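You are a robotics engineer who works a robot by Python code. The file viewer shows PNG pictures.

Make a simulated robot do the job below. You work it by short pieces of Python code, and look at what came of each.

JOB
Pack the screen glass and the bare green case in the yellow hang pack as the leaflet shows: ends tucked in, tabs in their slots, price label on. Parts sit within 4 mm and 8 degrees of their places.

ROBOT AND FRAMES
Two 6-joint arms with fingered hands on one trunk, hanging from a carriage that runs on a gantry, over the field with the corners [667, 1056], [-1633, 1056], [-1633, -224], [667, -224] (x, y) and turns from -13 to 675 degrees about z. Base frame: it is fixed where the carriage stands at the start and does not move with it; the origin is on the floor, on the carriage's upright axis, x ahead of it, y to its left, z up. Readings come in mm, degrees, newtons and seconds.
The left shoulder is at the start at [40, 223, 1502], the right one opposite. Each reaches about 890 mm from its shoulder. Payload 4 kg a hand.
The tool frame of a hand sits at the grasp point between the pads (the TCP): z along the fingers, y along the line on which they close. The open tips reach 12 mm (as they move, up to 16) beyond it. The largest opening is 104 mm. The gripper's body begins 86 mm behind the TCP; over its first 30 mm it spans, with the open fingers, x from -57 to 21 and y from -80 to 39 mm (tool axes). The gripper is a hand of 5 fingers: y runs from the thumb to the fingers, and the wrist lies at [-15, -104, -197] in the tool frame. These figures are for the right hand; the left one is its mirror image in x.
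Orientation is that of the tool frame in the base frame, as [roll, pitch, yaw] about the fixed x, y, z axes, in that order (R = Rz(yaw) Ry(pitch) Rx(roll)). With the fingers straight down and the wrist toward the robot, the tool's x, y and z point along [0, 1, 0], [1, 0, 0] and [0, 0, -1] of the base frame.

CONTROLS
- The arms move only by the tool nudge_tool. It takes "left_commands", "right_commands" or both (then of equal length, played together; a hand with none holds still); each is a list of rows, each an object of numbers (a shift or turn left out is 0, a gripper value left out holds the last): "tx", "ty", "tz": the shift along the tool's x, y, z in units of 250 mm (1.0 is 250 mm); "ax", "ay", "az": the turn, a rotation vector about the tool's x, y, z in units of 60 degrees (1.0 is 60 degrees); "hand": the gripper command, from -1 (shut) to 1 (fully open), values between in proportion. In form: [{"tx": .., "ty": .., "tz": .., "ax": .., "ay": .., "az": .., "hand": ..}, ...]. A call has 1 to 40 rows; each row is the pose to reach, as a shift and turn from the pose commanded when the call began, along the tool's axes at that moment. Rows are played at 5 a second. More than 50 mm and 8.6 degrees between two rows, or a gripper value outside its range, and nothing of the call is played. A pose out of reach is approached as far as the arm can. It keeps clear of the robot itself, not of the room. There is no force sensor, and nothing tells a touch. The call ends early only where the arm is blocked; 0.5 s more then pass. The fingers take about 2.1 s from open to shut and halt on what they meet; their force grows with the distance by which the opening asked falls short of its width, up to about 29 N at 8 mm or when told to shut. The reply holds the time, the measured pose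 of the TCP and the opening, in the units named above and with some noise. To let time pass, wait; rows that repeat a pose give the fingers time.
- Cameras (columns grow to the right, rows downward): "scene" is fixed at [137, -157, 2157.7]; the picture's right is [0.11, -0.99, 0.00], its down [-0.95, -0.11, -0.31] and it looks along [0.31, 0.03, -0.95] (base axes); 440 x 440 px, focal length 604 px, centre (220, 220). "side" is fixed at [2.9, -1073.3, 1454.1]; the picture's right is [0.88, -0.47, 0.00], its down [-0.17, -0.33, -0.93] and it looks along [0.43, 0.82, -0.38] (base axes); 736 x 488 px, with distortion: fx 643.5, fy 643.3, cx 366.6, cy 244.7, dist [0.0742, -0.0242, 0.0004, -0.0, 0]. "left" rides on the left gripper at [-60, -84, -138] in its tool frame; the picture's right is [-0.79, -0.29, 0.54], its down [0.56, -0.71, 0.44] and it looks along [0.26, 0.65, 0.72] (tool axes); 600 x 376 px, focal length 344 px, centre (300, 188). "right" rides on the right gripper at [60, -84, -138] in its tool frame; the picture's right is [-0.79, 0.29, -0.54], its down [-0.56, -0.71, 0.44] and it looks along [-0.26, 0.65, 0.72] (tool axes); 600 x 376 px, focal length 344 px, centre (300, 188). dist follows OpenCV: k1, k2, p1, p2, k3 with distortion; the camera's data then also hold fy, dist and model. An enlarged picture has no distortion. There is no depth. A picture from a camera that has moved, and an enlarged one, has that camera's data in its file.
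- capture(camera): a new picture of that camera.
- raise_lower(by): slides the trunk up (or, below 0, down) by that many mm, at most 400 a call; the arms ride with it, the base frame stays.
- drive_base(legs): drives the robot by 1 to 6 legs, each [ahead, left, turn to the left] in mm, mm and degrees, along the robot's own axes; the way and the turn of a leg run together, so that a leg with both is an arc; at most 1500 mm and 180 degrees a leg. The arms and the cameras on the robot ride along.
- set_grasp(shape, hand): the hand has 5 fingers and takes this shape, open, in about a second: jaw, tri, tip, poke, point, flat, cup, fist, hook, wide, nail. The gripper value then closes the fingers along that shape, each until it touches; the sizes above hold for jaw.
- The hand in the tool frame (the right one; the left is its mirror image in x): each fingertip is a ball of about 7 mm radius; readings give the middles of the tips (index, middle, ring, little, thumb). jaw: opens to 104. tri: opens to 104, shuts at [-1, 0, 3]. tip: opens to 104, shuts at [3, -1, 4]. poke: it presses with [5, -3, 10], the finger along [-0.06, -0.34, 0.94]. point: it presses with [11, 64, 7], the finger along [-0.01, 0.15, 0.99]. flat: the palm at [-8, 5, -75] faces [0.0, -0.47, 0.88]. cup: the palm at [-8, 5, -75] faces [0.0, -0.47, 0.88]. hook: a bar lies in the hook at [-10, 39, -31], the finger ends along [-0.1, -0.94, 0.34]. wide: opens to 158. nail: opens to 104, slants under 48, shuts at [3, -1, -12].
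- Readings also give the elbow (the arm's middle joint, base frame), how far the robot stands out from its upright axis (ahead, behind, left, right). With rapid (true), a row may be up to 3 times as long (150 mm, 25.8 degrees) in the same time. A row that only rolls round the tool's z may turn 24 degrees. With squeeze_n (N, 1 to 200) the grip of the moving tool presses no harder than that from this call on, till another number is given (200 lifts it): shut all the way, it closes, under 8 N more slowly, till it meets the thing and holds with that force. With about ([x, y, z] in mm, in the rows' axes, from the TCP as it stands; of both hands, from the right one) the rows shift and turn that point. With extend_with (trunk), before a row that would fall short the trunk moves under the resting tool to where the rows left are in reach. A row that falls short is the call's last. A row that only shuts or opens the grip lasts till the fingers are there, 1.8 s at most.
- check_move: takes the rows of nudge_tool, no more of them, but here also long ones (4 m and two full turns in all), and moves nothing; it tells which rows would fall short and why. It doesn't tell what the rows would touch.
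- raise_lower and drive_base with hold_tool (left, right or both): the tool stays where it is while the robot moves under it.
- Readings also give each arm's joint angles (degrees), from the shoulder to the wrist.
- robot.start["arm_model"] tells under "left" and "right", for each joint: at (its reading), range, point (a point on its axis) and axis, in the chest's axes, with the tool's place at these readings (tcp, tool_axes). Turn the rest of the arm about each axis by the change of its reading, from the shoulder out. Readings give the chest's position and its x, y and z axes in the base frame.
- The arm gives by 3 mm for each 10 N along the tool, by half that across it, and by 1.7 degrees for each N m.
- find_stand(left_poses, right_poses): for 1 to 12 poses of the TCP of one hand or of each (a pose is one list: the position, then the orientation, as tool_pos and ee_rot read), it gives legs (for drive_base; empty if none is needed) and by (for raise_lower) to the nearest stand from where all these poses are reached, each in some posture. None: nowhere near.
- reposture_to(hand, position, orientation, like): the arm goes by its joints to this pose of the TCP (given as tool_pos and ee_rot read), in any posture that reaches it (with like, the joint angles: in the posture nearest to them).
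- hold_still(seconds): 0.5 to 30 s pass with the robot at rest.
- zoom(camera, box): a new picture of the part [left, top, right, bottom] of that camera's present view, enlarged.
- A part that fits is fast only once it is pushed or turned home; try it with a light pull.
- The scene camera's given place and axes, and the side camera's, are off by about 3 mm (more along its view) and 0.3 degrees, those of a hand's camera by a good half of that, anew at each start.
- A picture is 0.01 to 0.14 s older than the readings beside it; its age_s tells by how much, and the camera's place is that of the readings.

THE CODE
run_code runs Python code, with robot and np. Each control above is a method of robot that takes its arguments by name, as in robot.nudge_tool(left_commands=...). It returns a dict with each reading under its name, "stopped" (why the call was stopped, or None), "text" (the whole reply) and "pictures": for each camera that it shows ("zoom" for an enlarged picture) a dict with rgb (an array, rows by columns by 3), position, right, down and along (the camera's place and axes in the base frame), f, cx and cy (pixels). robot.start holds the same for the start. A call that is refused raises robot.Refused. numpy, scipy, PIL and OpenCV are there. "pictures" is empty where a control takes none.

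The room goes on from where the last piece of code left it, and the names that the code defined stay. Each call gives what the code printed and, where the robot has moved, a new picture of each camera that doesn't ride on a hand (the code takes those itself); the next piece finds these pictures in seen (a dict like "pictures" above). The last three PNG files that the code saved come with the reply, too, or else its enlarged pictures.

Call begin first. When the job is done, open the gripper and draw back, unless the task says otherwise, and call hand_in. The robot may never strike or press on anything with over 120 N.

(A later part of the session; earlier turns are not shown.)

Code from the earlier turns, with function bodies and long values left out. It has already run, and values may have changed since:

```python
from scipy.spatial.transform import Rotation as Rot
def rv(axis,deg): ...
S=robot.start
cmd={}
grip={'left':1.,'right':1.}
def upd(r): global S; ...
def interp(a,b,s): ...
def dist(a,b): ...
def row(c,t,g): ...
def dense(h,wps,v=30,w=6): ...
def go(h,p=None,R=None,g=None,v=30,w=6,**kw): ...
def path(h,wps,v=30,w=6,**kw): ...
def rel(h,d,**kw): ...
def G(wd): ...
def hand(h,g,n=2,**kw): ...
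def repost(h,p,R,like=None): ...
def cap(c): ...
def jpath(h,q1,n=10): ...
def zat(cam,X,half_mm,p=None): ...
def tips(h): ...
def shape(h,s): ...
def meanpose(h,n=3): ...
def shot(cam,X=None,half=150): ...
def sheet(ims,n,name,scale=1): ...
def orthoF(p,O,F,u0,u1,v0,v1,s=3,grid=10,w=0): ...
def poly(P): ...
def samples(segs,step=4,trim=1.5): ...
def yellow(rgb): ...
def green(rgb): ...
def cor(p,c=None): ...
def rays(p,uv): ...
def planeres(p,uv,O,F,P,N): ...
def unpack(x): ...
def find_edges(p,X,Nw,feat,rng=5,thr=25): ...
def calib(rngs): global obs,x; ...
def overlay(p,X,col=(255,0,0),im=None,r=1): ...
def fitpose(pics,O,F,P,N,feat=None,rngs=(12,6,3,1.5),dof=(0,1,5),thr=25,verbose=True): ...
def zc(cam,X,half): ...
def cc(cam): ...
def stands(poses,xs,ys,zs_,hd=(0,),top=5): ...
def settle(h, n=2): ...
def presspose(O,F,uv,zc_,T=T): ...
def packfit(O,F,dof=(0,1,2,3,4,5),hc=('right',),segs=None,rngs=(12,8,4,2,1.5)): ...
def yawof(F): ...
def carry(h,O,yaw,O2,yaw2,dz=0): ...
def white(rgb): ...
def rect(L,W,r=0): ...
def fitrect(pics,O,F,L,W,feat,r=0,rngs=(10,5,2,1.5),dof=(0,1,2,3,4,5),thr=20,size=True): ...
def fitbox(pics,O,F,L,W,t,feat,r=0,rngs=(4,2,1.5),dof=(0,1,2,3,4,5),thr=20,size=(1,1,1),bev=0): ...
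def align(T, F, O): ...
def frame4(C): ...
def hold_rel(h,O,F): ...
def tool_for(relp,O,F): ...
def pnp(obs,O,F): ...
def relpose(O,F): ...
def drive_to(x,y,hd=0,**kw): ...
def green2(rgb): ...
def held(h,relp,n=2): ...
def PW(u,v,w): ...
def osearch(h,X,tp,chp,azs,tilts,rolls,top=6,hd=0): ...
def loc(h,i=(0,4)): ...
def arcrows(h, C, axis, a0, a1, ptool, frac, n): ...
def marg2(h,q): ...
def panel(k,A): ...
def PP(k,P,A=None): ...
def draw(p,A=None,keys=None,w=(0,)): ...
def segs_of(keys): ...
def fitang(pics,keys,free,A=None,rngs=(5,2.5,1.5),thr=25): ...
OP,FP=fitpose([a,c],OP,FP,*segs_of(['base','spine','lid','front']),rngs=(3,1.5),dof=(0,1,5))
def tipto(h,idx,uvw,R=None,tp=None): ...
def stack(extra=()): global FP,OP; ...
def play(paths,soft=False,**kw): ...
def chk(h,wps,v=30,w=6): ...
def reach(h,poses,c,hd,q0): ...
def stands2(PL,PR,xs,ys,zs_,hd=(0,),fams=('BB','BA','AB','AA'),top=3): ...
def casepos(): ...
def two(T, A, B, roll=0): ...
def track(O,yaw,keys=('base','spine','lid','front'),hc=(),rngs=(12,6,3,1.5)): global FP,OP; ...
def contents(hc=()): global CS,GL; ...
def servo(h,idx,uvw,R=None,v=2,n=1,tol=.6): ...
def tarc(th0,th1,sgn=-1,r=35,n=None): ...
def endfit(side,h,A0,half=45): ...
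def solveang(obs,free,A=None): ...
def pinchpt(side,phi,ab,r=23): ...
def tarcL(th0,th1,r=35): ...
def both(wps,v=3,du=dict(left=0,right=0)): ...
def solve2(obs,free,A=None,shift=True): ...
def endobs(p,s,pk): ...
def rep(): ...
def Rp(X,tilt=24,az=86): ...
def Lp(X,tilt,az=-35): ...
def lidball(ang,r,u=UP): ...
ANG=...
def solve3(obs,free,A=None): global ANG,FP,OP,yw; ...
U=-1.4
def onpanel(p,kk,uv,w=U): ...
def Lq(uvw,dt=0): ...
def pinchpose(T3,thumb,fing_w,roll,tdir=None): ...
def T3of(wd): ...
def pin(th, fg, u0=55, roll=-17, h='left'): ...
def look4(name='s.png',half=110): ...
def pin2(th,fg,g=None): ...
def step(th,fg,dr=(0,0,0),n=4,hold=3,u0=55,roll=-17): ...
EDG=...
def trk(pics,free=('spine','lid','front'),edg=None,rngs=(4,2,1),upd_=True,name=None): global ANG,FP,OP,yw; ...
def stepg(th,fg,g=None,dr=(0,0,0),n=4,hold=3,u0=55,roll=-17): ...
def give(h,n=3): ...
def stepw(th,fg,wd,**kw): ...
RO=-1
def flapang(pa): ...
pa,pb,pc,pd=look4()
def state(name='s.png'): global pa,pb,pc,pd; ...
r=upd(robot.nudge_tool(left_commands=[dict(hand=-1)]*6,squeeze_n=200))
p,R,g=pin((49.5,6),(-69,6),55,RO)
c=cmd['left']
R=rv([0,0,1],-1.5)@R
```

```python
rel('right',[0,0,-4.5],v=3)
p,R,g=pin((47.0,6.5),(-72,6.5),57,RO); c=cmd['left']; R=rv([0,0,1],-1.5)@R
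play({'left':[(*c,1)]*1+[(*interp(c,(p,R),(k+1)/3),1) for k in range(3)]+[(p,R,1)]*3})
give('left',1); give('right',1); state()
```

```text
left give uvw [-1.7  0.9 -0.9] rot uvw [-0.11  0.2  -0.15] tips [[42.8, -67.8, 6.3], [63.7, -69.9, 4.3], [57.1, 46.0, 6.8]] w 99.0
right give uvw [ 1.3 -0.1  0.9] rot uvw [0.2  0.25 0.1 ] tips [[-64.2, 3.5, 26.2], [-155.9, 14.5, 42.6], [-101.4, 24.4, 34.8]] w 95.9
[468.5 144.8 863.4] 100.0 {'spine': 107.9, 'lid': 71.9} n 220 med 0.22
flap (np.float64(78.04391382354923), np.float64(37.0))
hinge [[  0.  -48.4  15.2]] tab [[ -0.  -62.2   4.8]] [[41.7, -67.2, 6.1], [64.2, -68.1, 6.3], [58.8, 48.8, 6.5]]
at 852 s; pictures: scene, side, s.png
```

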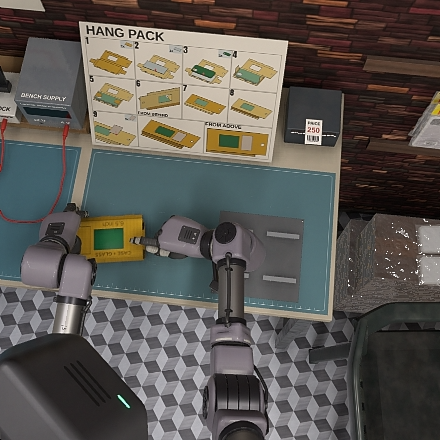

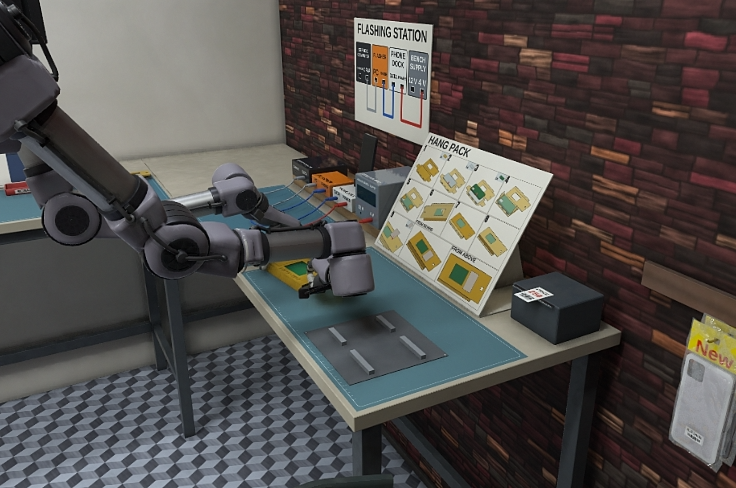

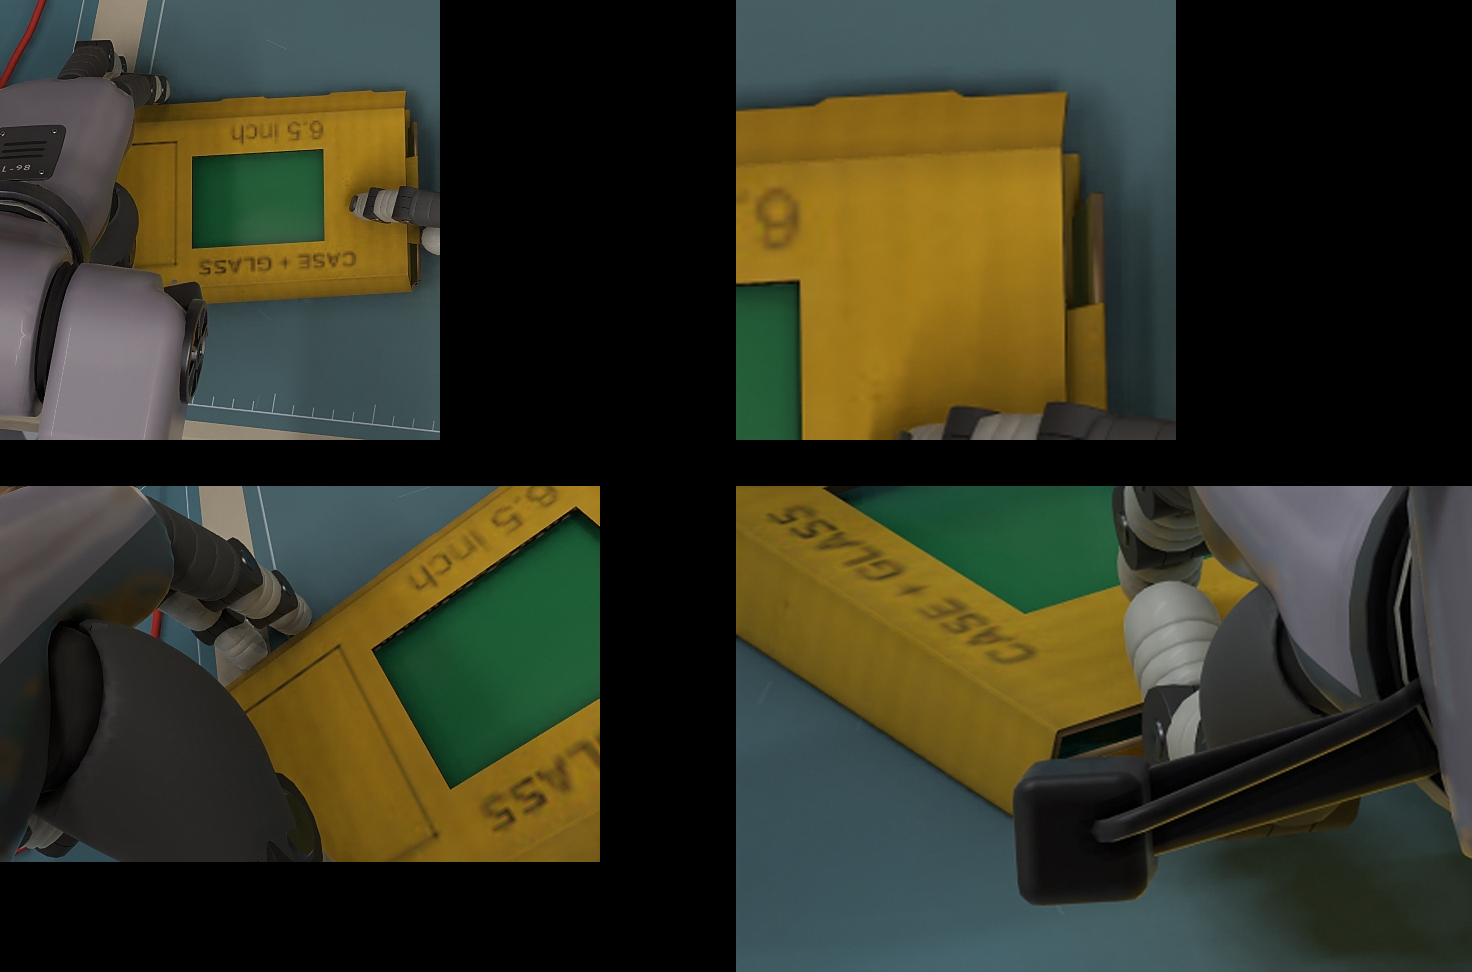

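```python
def pinY(th,fg,u0=57,roll=RO,dy=-1.5):
    p,R,g=pin(th,fg,u0,roll); return p,rv([0,0,1],dy)@R,g
path('left',[pinY((47.5,15),(-70.5,6))[:2],pinY((44.0,16),(-74,6))[:2]],v=2,w=1.5); hand('left',1,2)
give('left',1); give('right',1); state()
```

```text
left give uvw [-0.4  0.3  1.6] rot uvw [-0.36  0.22  0.28] tips [[43.1, -73.1, 8.9], [65.6, -73.5, 9.1], [57.3, 44.3, 18.1]] w 97.5
right give uvw [ 1.3 -0.2  0.9] rot uvw [0.16 0.15 0.1 ] tips [[-63.3, 7.0, 26.3], [-154.8, 19.1, 42.6], [-100.2, 28.4, 34.8]] w 95.9
[469.6 145.7 863.4] 99.0 {'spine': 106.1, 'lid': 64.3} n 177 med 0.11
flap (np.float64(82.69668513132844), np.float64(34.0))
hinge [[  0.  -46.7  29.5]] tab [[ -0.  -62.4  22.3]] [[43.7, -71.2, 8.8], [66.2, -71.2, 9.0], [56.5, 47.3, 19.6]]
at 856 s; pictures: scene, side, s.png
```

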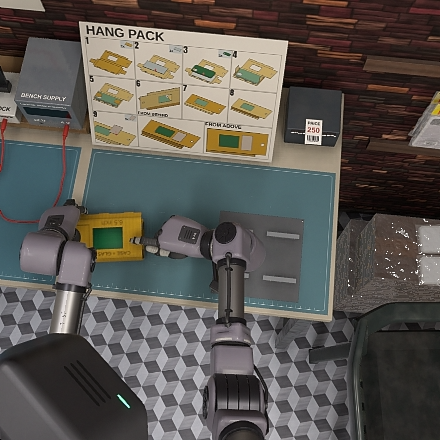

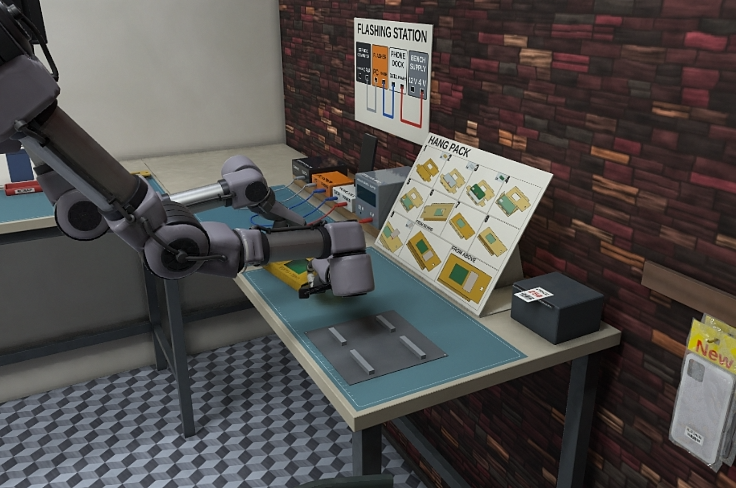

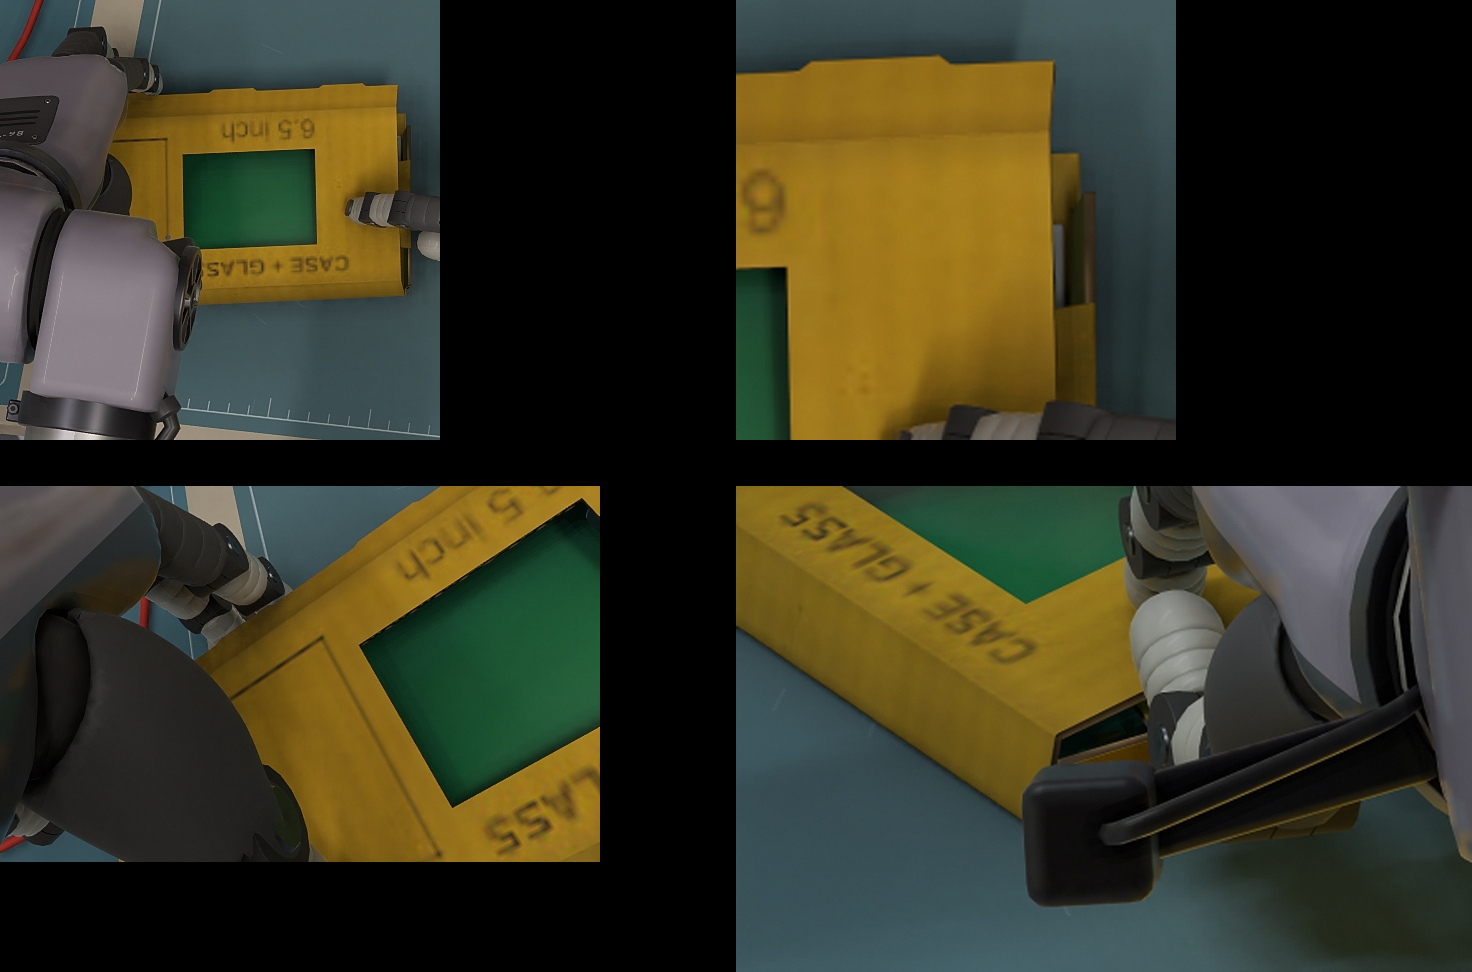

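```python
path('left',[pinY((48.5,7),(-69.5,14))[:2]],v=2,w=1.5); hand('left',1,1); give('left',1)
hand('left',G(96),4); give('left',1)
rel('right',[0,0,8],v=3)
p,R,g=pinY((47.5,7),(-61,14)); c=cmd['left']
play({'left':[(*interp(c,(p,R),(k+1)/3),G(86)) for k in range(3)]+[(p,R,G(86))]*4}); give('left',1); state()
```

```text
left give uvw [ 0.2 -0.1 -1.2] rot uvw [0.18 0.09 0.06] tips [[45.3, -63.0, 12.7], [66.0, -69.2, 13.7], [58.5, 49.1, 7.5]] w 95.7
left give uvw [ 0.1 -0.5 -1.7] rot uvw [0.18 0.09 0.06] tips [[46.1, -63.8, 11.7], [65.9, -64.8, 11.4], [59.4, 47.2, 6.9]] w 90.4
left give uvw [ 0.5 -0.9  0.7] rot uvw [-0.05 -0.21  0.15] tips [[45.4, -62.9, 15.1], [66.3, -58.4, 14.9], [58.8, 41.3, 6.8]] w 90.1
[455.1 145.5 863.4] 101.6 {'spine': 102.5, 'lid': 73.9} n 44 med 0.15
flap (np.float64(2.019107872795985), np.float64(34.0))
hinge [[  0.  -46.7  20.8]] tab [[  0.  -61.6  12. ]] [[39.7, -79.2, 15.1], [60.7, -75.7, 14.9], [58.0, 24.2, 6.8]]
at 865 s; pictures: scene, side, s.png
```

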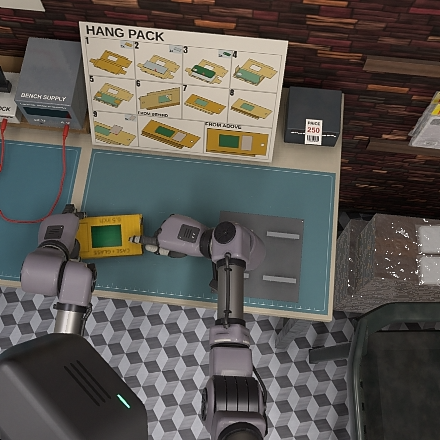

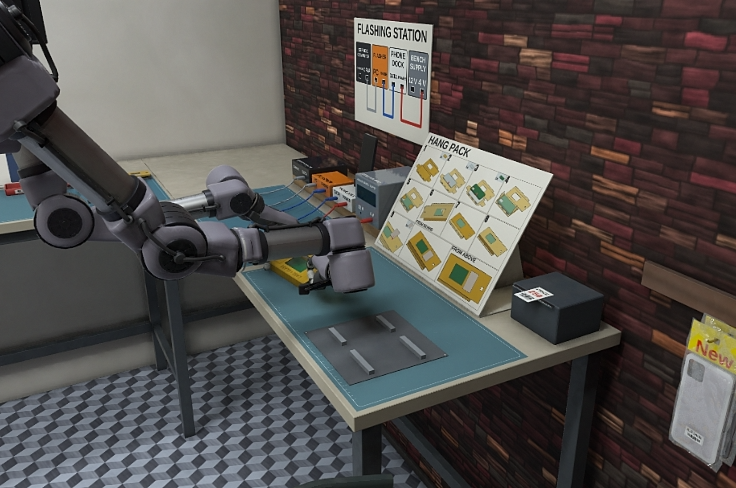

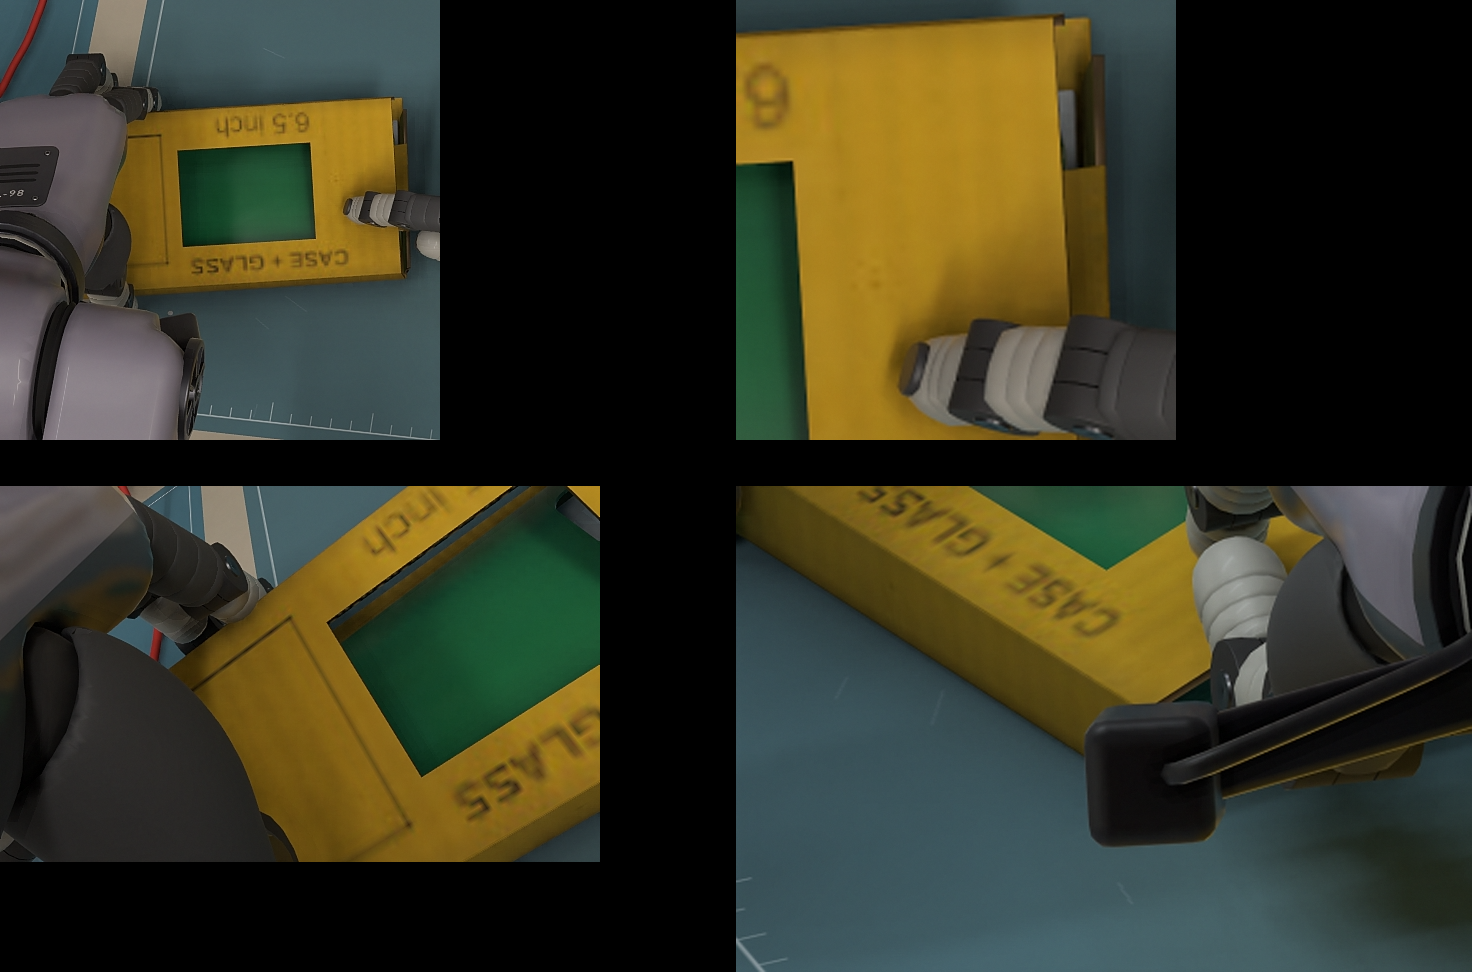

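```python
OP=np.array([477.,146,863.4]); FP=rv([0,0,1],100); ANG.update(spine=88,lid=78,front=85)
obs=[(pa,'lid',[24.65,126.4,U],(178,151)),(pa,'lid',[-41.1,126.4,U],(311,143)),(pa,'lid',[-41.1,78.65,U],(316,239)),(pa,'lid',[24.65,78.65,U],(183,247)),(pa,'base',[-83.6,-51.85,0],(402,97)),(pa,'spine',[-83,42.9,U],(406,279)),(pc,'lid',[24.65,126.4,U],(328,136)),(pc,'lid',[24.65,78.65,U],(422,291))]
solve3(obs,['spine','lid'])
EDG2=[e for e in EDG if e[0]!='front']
trk([pa,pb,pc,pd],free=('spine','lid'),edg=EDG2,name='s.png',rngs=(2,1))
print('hinge',((PP('lid',[[0,145.6,-.7]])-OP)@FP).round(1),loc('left',(0,1,4)).round(1).tolist(),loc('right',(0,)))
```

```text
[479.84 149.21 863.4 ] 100.0 {'spine': 83.3, 'lid': 81.0} res [0.4 0.7 0.5 0.3 0.4 0.4 2.2 2.4]
[478.9 148.8 863.4] 99.9 {'spine': 86.9, 'lid': 76.9} n 229 med 0.12
hinge [[ -0.  -39.   39.8]] [[42.9, -54.0, 15.1], [63.9, -49.8, 14.9], [58.1, 50.0, 6.8]] [[-65.51  16.36  34.63]]
at 865 s; pictures: s.png
```

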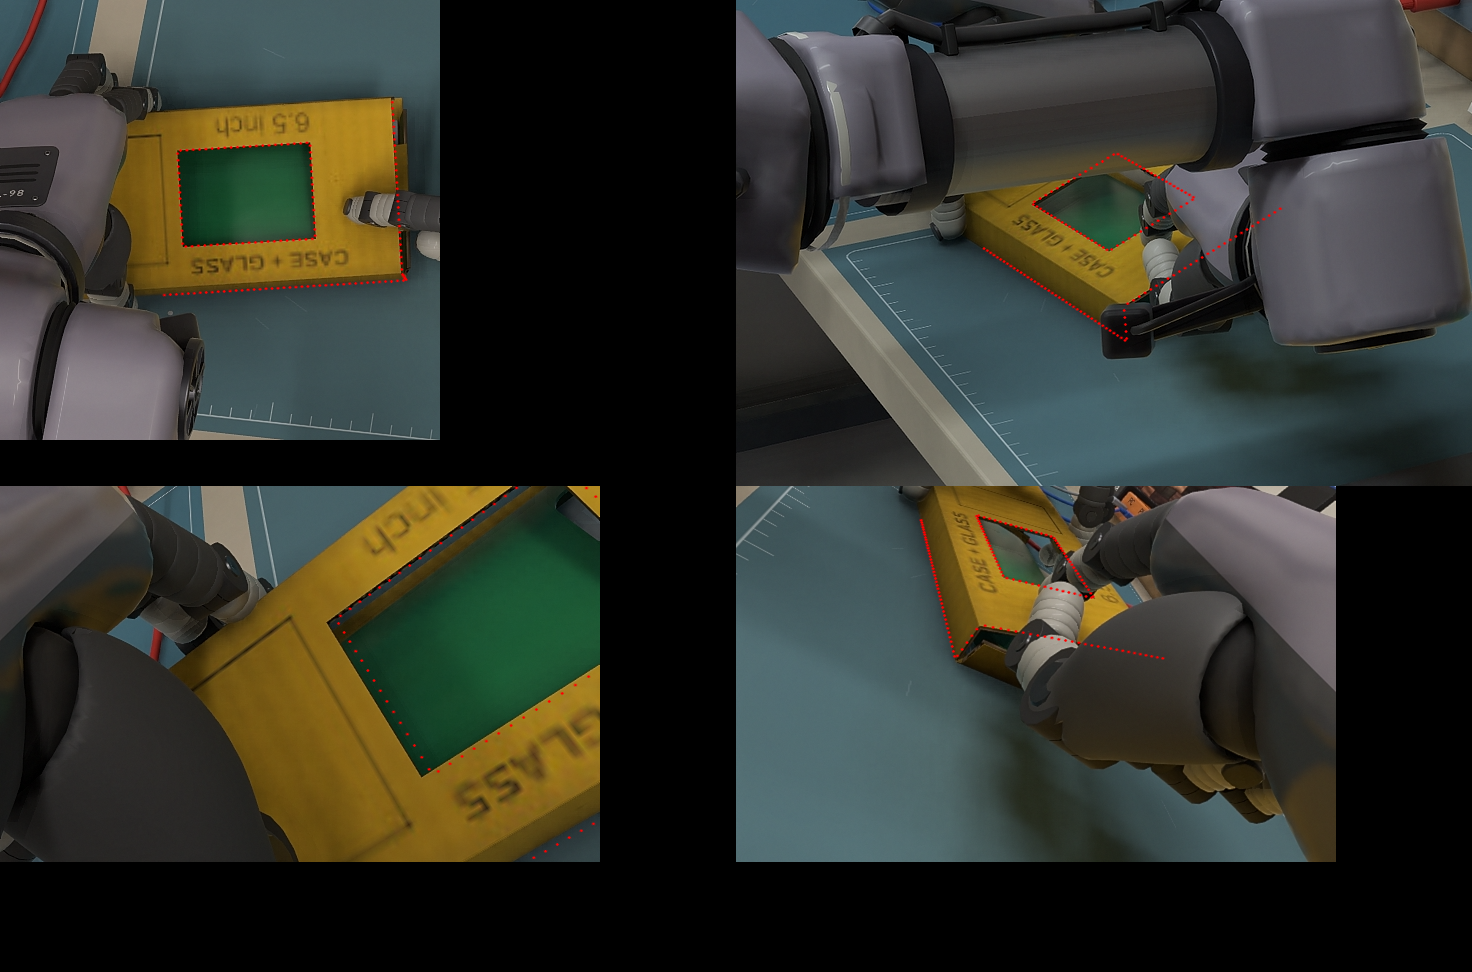

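```python
ANG.update(spine=85,lid=79,front=85)
Rr=cmd['right'][1]; tpR=np.array([11.4,62.7,-0.7])
def Rto(u,v,w): return (PW(u,v,w)-cmd['right'][1]@tpR,cmd['right'][1])
print(loc('right',(0,)),(cmd['right'][0]+Rr@tpR-OP)@FP)
wp=[Rto(-66,16,39),Rto(-68,-8,40),Rto(-68,-8,37)]
if chk('right',wp): path('right',wp,v=4)
th=np.array([50,6.]); p,R,g=pinY((49.5,6),(-53,6.0),57); c=cmd['left']; r=cmd['right']; r2=Rto(-68,-8,29.5)
print('shift',((p-c[0])@FP).round(1),np.degrees(Rot.from_matrix(R@c[1].T).as_rotvec())@FP)
n=6; play({'left':[(*interp(c,(p,R),(k+1)/n),None) for k in range(n)]+[(p,R,None)],'right':[(*interp(r,r2,(k+1)/n),None) for k in range(n)]+[(*r2,None)]})
give('left',1); give('right',1)
def state2(name='s.png'):
    global pa,pb,pc,pd
    pa,pb,pc,pd=look4(); trk([pa,pb],free=('spine','lid'),edg=EDG2,rngs=(5,3,1.5,1))
    print('hinge',((PP('lid',[[0,145.6,-.7]])-OP)@FP).round(1),loc('left',(0,1,4)).round(1).tolist(),S['left_grip_width'])
    za=zc('scene',PW(-65,-40,10),35); sheet([draw(pa,keys=['lid','base'],w=(U,)),za['rgb'],pc['rgb'],pd['rgb']],2,name)
ANG.update(spine=90,lid=80); state2()
```

```text
[[-65.51  16.36  34.63]] [-67.56  18.69  34.14]
right margin 0.2 end q [ 36. -10.   0.  44.  59. -70. -92.]
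shift [ 1.5 -4.  -4.5] [ 3.63 -0.13  0.98]
left give uvw [-0.8 -1.3 -0.1] rot uvw [-0.38  0.01 -0.28] tips [[44.5, -55.1, 6.2], [64.8, -52.6, 6.0], [56.4, 46.9, 6.0]] w 83.9
right give uvw [ 0.5 -0.6  2.3] rot uvw [-0.09  0.04 -0.2 ] tips [[-66.7, -7.7, 31.6], [-158.2, 3.2, 47.3], [-103.5, 12.2, 39.6]] w 0.1
[480.5 150.3 863.4] 98.2 {'spine': 91.8, 'lid': 77.1} n 207 med 0.11
hinge [[  0.  -42.2  32.4]] [[45.3, -52.4, 6.9], [65.1, -50.4, 6.1], [53.5, 50.4, 5.8]] 84.5
at 871 s; pictures: scene, side, s.png
```

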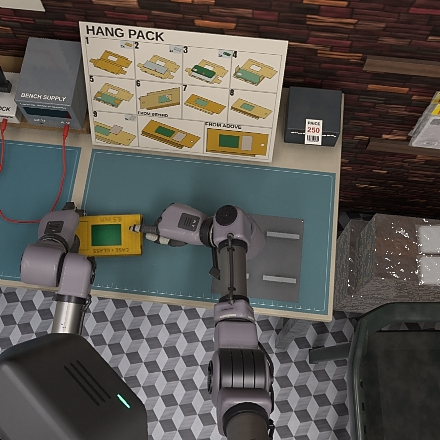

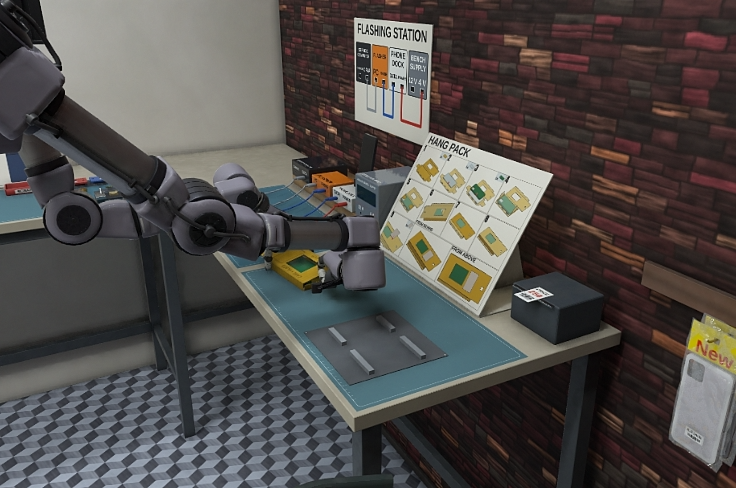

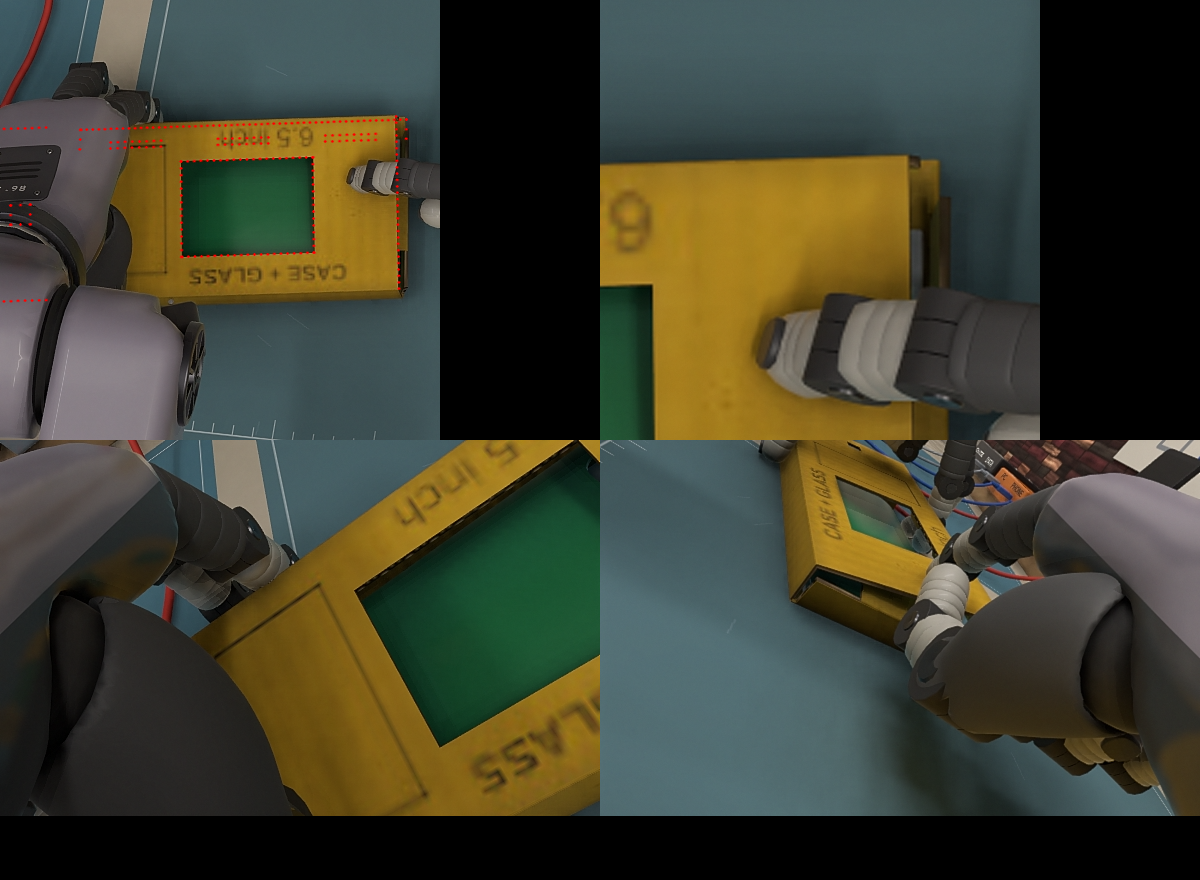

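```python
def mv(th,fg,g,n=3,hold=3,r2=None,u0=56,dy=-1.0):
    p,R,_=pinY(th,fg,u0,RO,dy); c=cmd['left']; d={'left':[(*interp(c,(p,R),(k+1)/n),g) for k in range(n)]+[(p,R,g)]*hold}
    if r2 is not None: r=cmd['right']; d['right']=[(*interp(r,r2,(k+1)/n),None) for k in range(n)]+[(*r2,None)]*hold
    play(d); print(S['left_grip_width'],loc('left',(0,1,4)).round(1).tolist(),'R',loc('right',(0,)).round(1).tolist())
print(chk('left',[pinY((51,6),(-62,23),56)[:2]]))
mv((51,6),(-62,6.5),G(98),n=3,hold=2)
mv((51,6),(-62,22.5),G(98),n=6,hold=1)
state2()
```

```text
left margin 0.7 end q [  5. -10.   0.  90. -17. -49.  10.]
True
96.5 [[42.8, -62.8, 7.4], [63.2, -62.9, 6.6], [55.6, 50.6, 6.8]] R [[-68.9, -9.0, 28.1]]
97.0 [[44.7, -61.3, 22.0], [65.1, -61.5, 21.2], [57.5, 50.9, 5.6]] R [[-67.8, -9.5, 30.0]]
[481.4 148.9 863.4] 96.4 {'spine': 97.3, 'lid': 73.3} n 210 med 0.11
hinge [[  0.  -44.2  29.8]] [[48.1, -59.1, 22.0], [68.5, -58.6, 21.2], [57.4, 53.4, 5.6]] 97.0
at 874 s; pictures: scene, side, s.png
```

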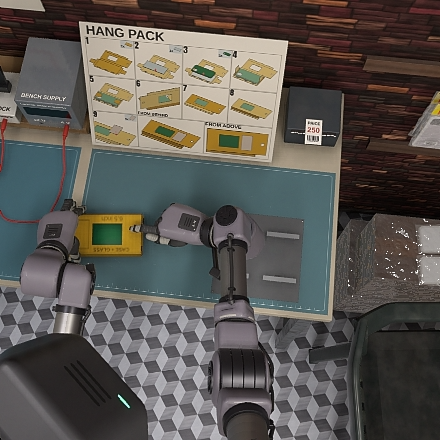

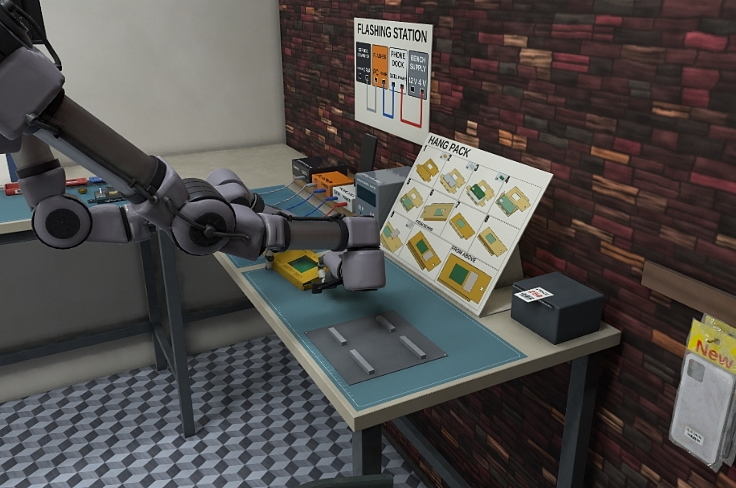

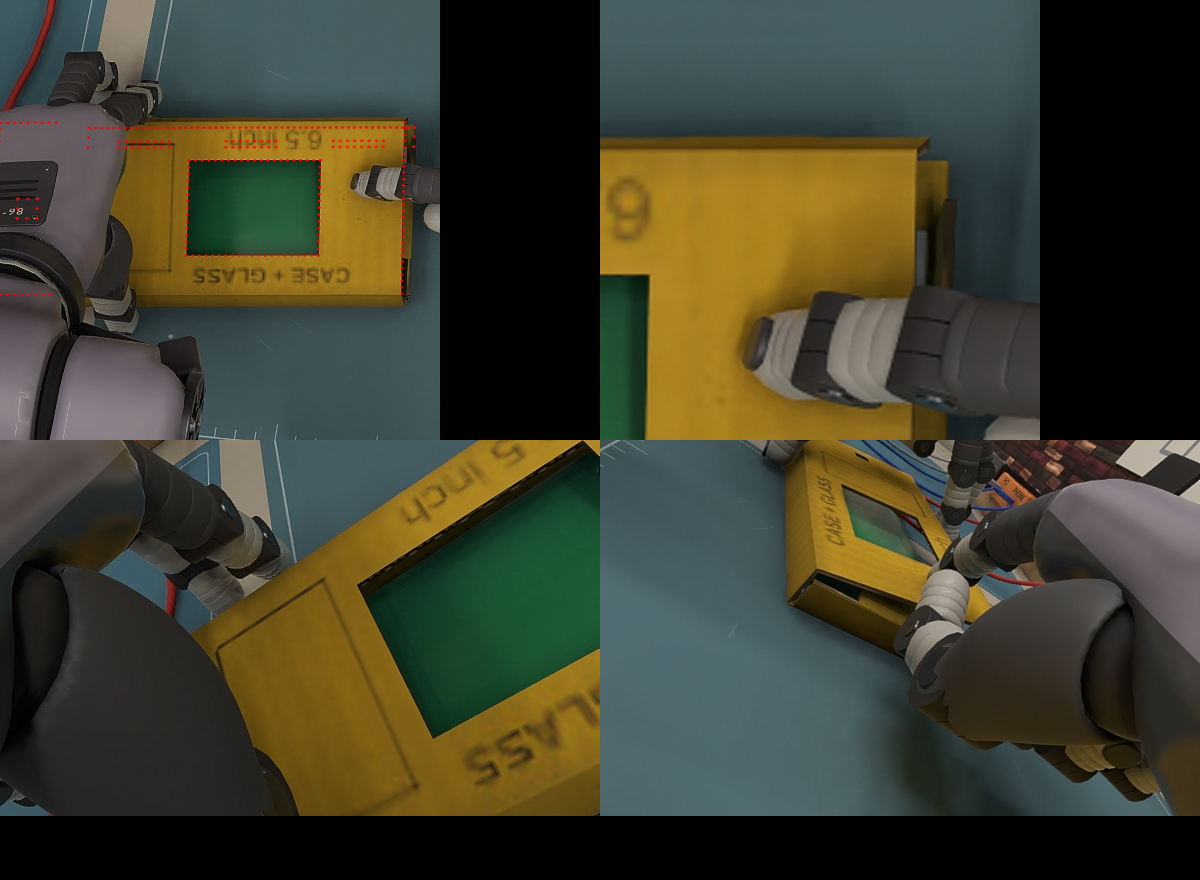

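```python
mv((51,5.5),(-59,18.5),G(98),n=2,hold=1)
mv((50,5.5),(-53,18),G(88),n=2,hold=3)
mv((49.5,5.5),(-50,17.5),G(81),n=2,hold=3)
state2()
```

```text
97.0 [[44.0, -59.8, 17.5], [64.3, -60.0, 16.7], [57.0, 52.7, 3.5]] R [[-66.3, -10.7, 29.8]]
92.6 [[43.3, -53.7, 18.0], [63.9, -49.1, 16.7], [55.8, 44.7, 4.0]] R [[-66.5, -9.9, 29.4]]
87.0 [[45.6, -49.2, 17.5], [66.1, -44.1, 15.7], [57.3, 46.0, 4.3]] R [[-66.7, -10.1, 29.3]]
[480.5 149.  863.4] 95.1 {'spine': 99.8, 'lid': 71.1} n 157 med 0.14
hinge [[  0.  -45.   29.2]] [[46.5, -49.1, 17.5], [66.9, -43.6, 15.7], [56.1, 46.3, 4.3]] 87.0
at 878 s; pictures: scene, side, s.png
```

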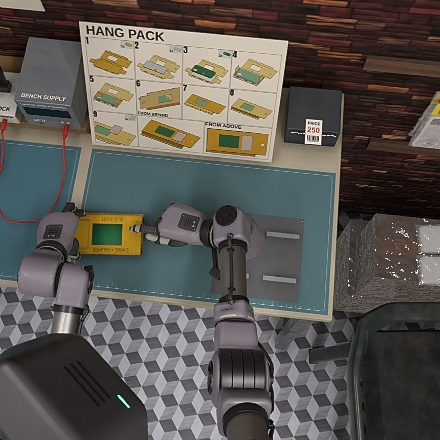

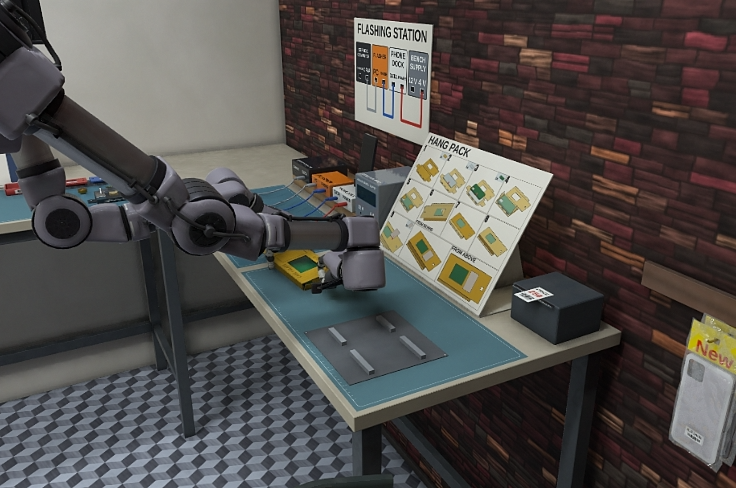

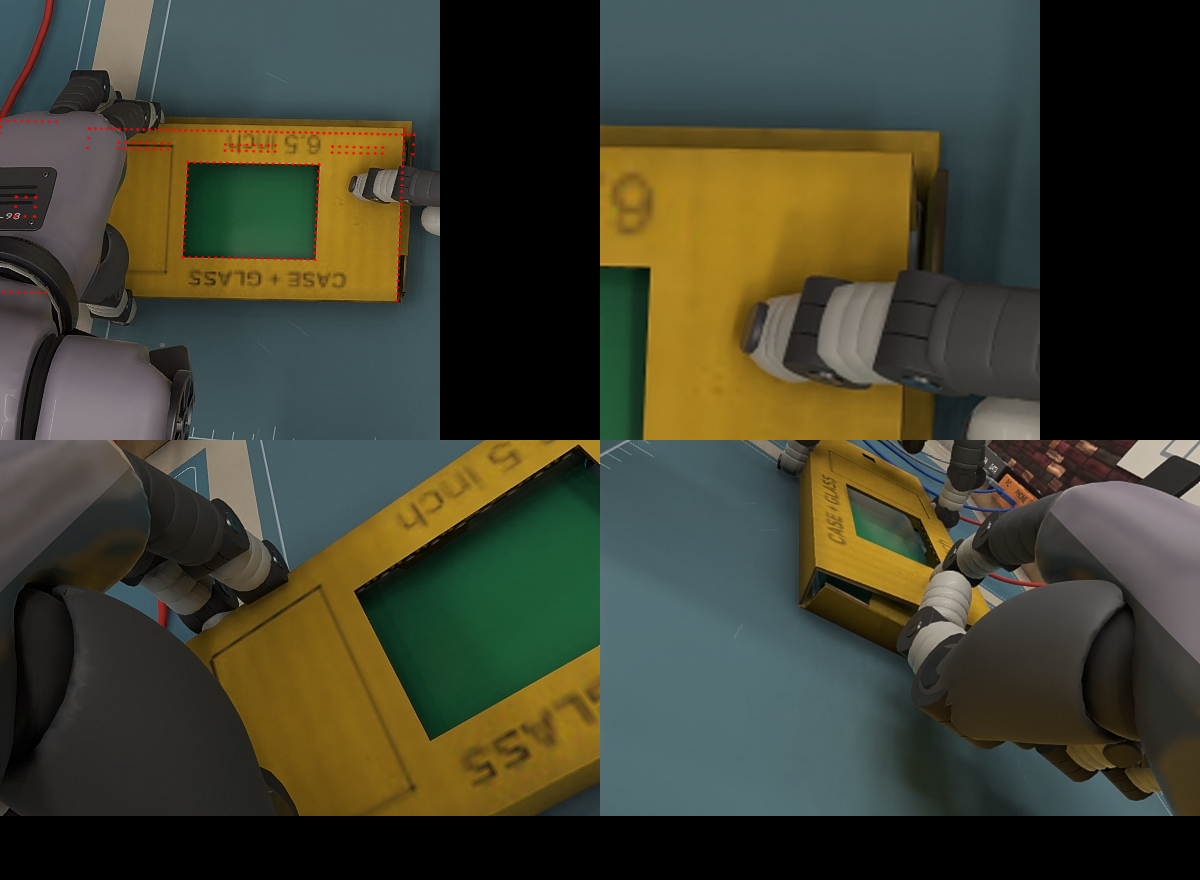

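```python
ANG.update(spine=78,lid=93)
obs=[(pa,'lid',[24.65,126.4,U],(186,162)),(pa,'lid',[-41.1,126.4,U],(319,165)),(pa,'lid',[-41.1,78.65,U],(317,260)),(pa,'lid',[24.65,78.65,U],(183,257)),(pa,'base',[-83.6,-51.85,0],(412,122)),(pd,'spine',[-83,42.9,U],(202,166))]
solve3(obs,['spine','lid'])
EDG3=EDG2+[('base',[[[-83.6,-51.85],[30,-51.85]]])]
trk([pa,pb],free=('spine','lid'),edg=EDG3,rngs=(1.5,1))
sheet([draw(p,keys=['lid','base','spine'],w=(U,)) for p in (pa,pb,pc,pd)],2,'s.png')
print('hinge',((PP('lid',[[0,145.6,-.7]])-OP)@FP).round(1),loc('left',(0,1,4)).round(1).tolist(),loc('right',(0,)))
```

```text
[486.79 149.33 863.4 ] 95.8 {'spine': 76.8, 'lid': 91.8} res [0.4 0.6 0.7 0.6 1.  1.5]
[487.6 149.7 863.4] 95.2 {'spine': 74.8, 'lid': 95.4} n 188 med 0.1
hinge [[  0.  -37.7  29.9]] [[46.4, -42.0, 17.5], [66.9, -36.5, 15.7], [56.1, 53.4, 4.3]] [[-66.66  -5.38  29.33]]
at 878 s; pictures: s.png
```

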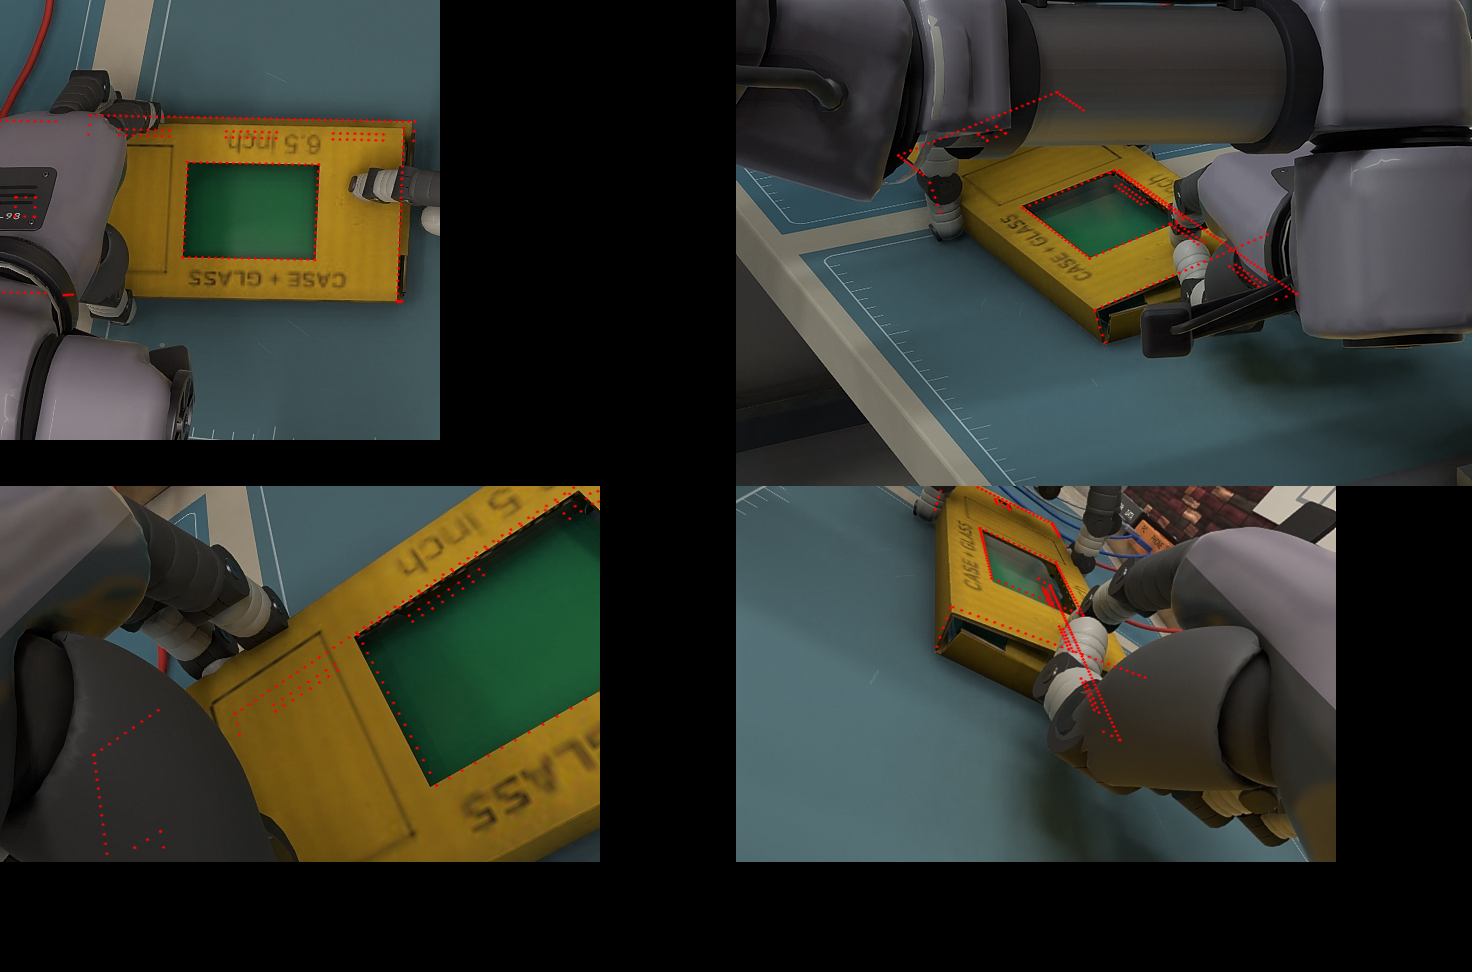

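```python
mv((54,5.5),(-55,18),G(95),n=3,hold=3)
def state3(name='s.png',rngs=(4,2,1)):
    global pa,pb,pc,pd
    pa,pb,pc,pd=look4(); trk([pa,pb],free=('spine','lid'),edg=EDG2,rngs=rngs)
    print('hinge',((PP('lid',[[0,145.6,-.7]])-OP)@FP).round(1),loc('left',(0,1,4)).round(1).tolist(),S['left_grip_width'])
    za=zc('scene',PW(-65,-40,10),35); sheet([draw(pa,keys=['lid','base'],w=(U,)),za['rgb'],pc['rgb'],draw(pb,keys=['spine'],w=(U,))],2,name)
OP=OP+FP@np.array([0,2,0.]); ANG.update(spine=87,lid=83); state3()
```

```text
91.8 [[45.3, -56.4, 19.7], [65.9, -50.9, 17.4], [57.7, 46.7, 4.3]] R [[-66.7, -5.4, 29.3]]
[492.6 149.6 863.4] 93.5 {'spine': 77.2, 'lid': 93.7} n 169 med 0.09
hinge [[  0.  -38.5  29.1]] [[47.3, -50.0, 19.7], [67.8, -43.9, 17.4], [56.7, 53.3, 4.3]] 91.8
at 879 s; pictures: scene, side, s.png
```

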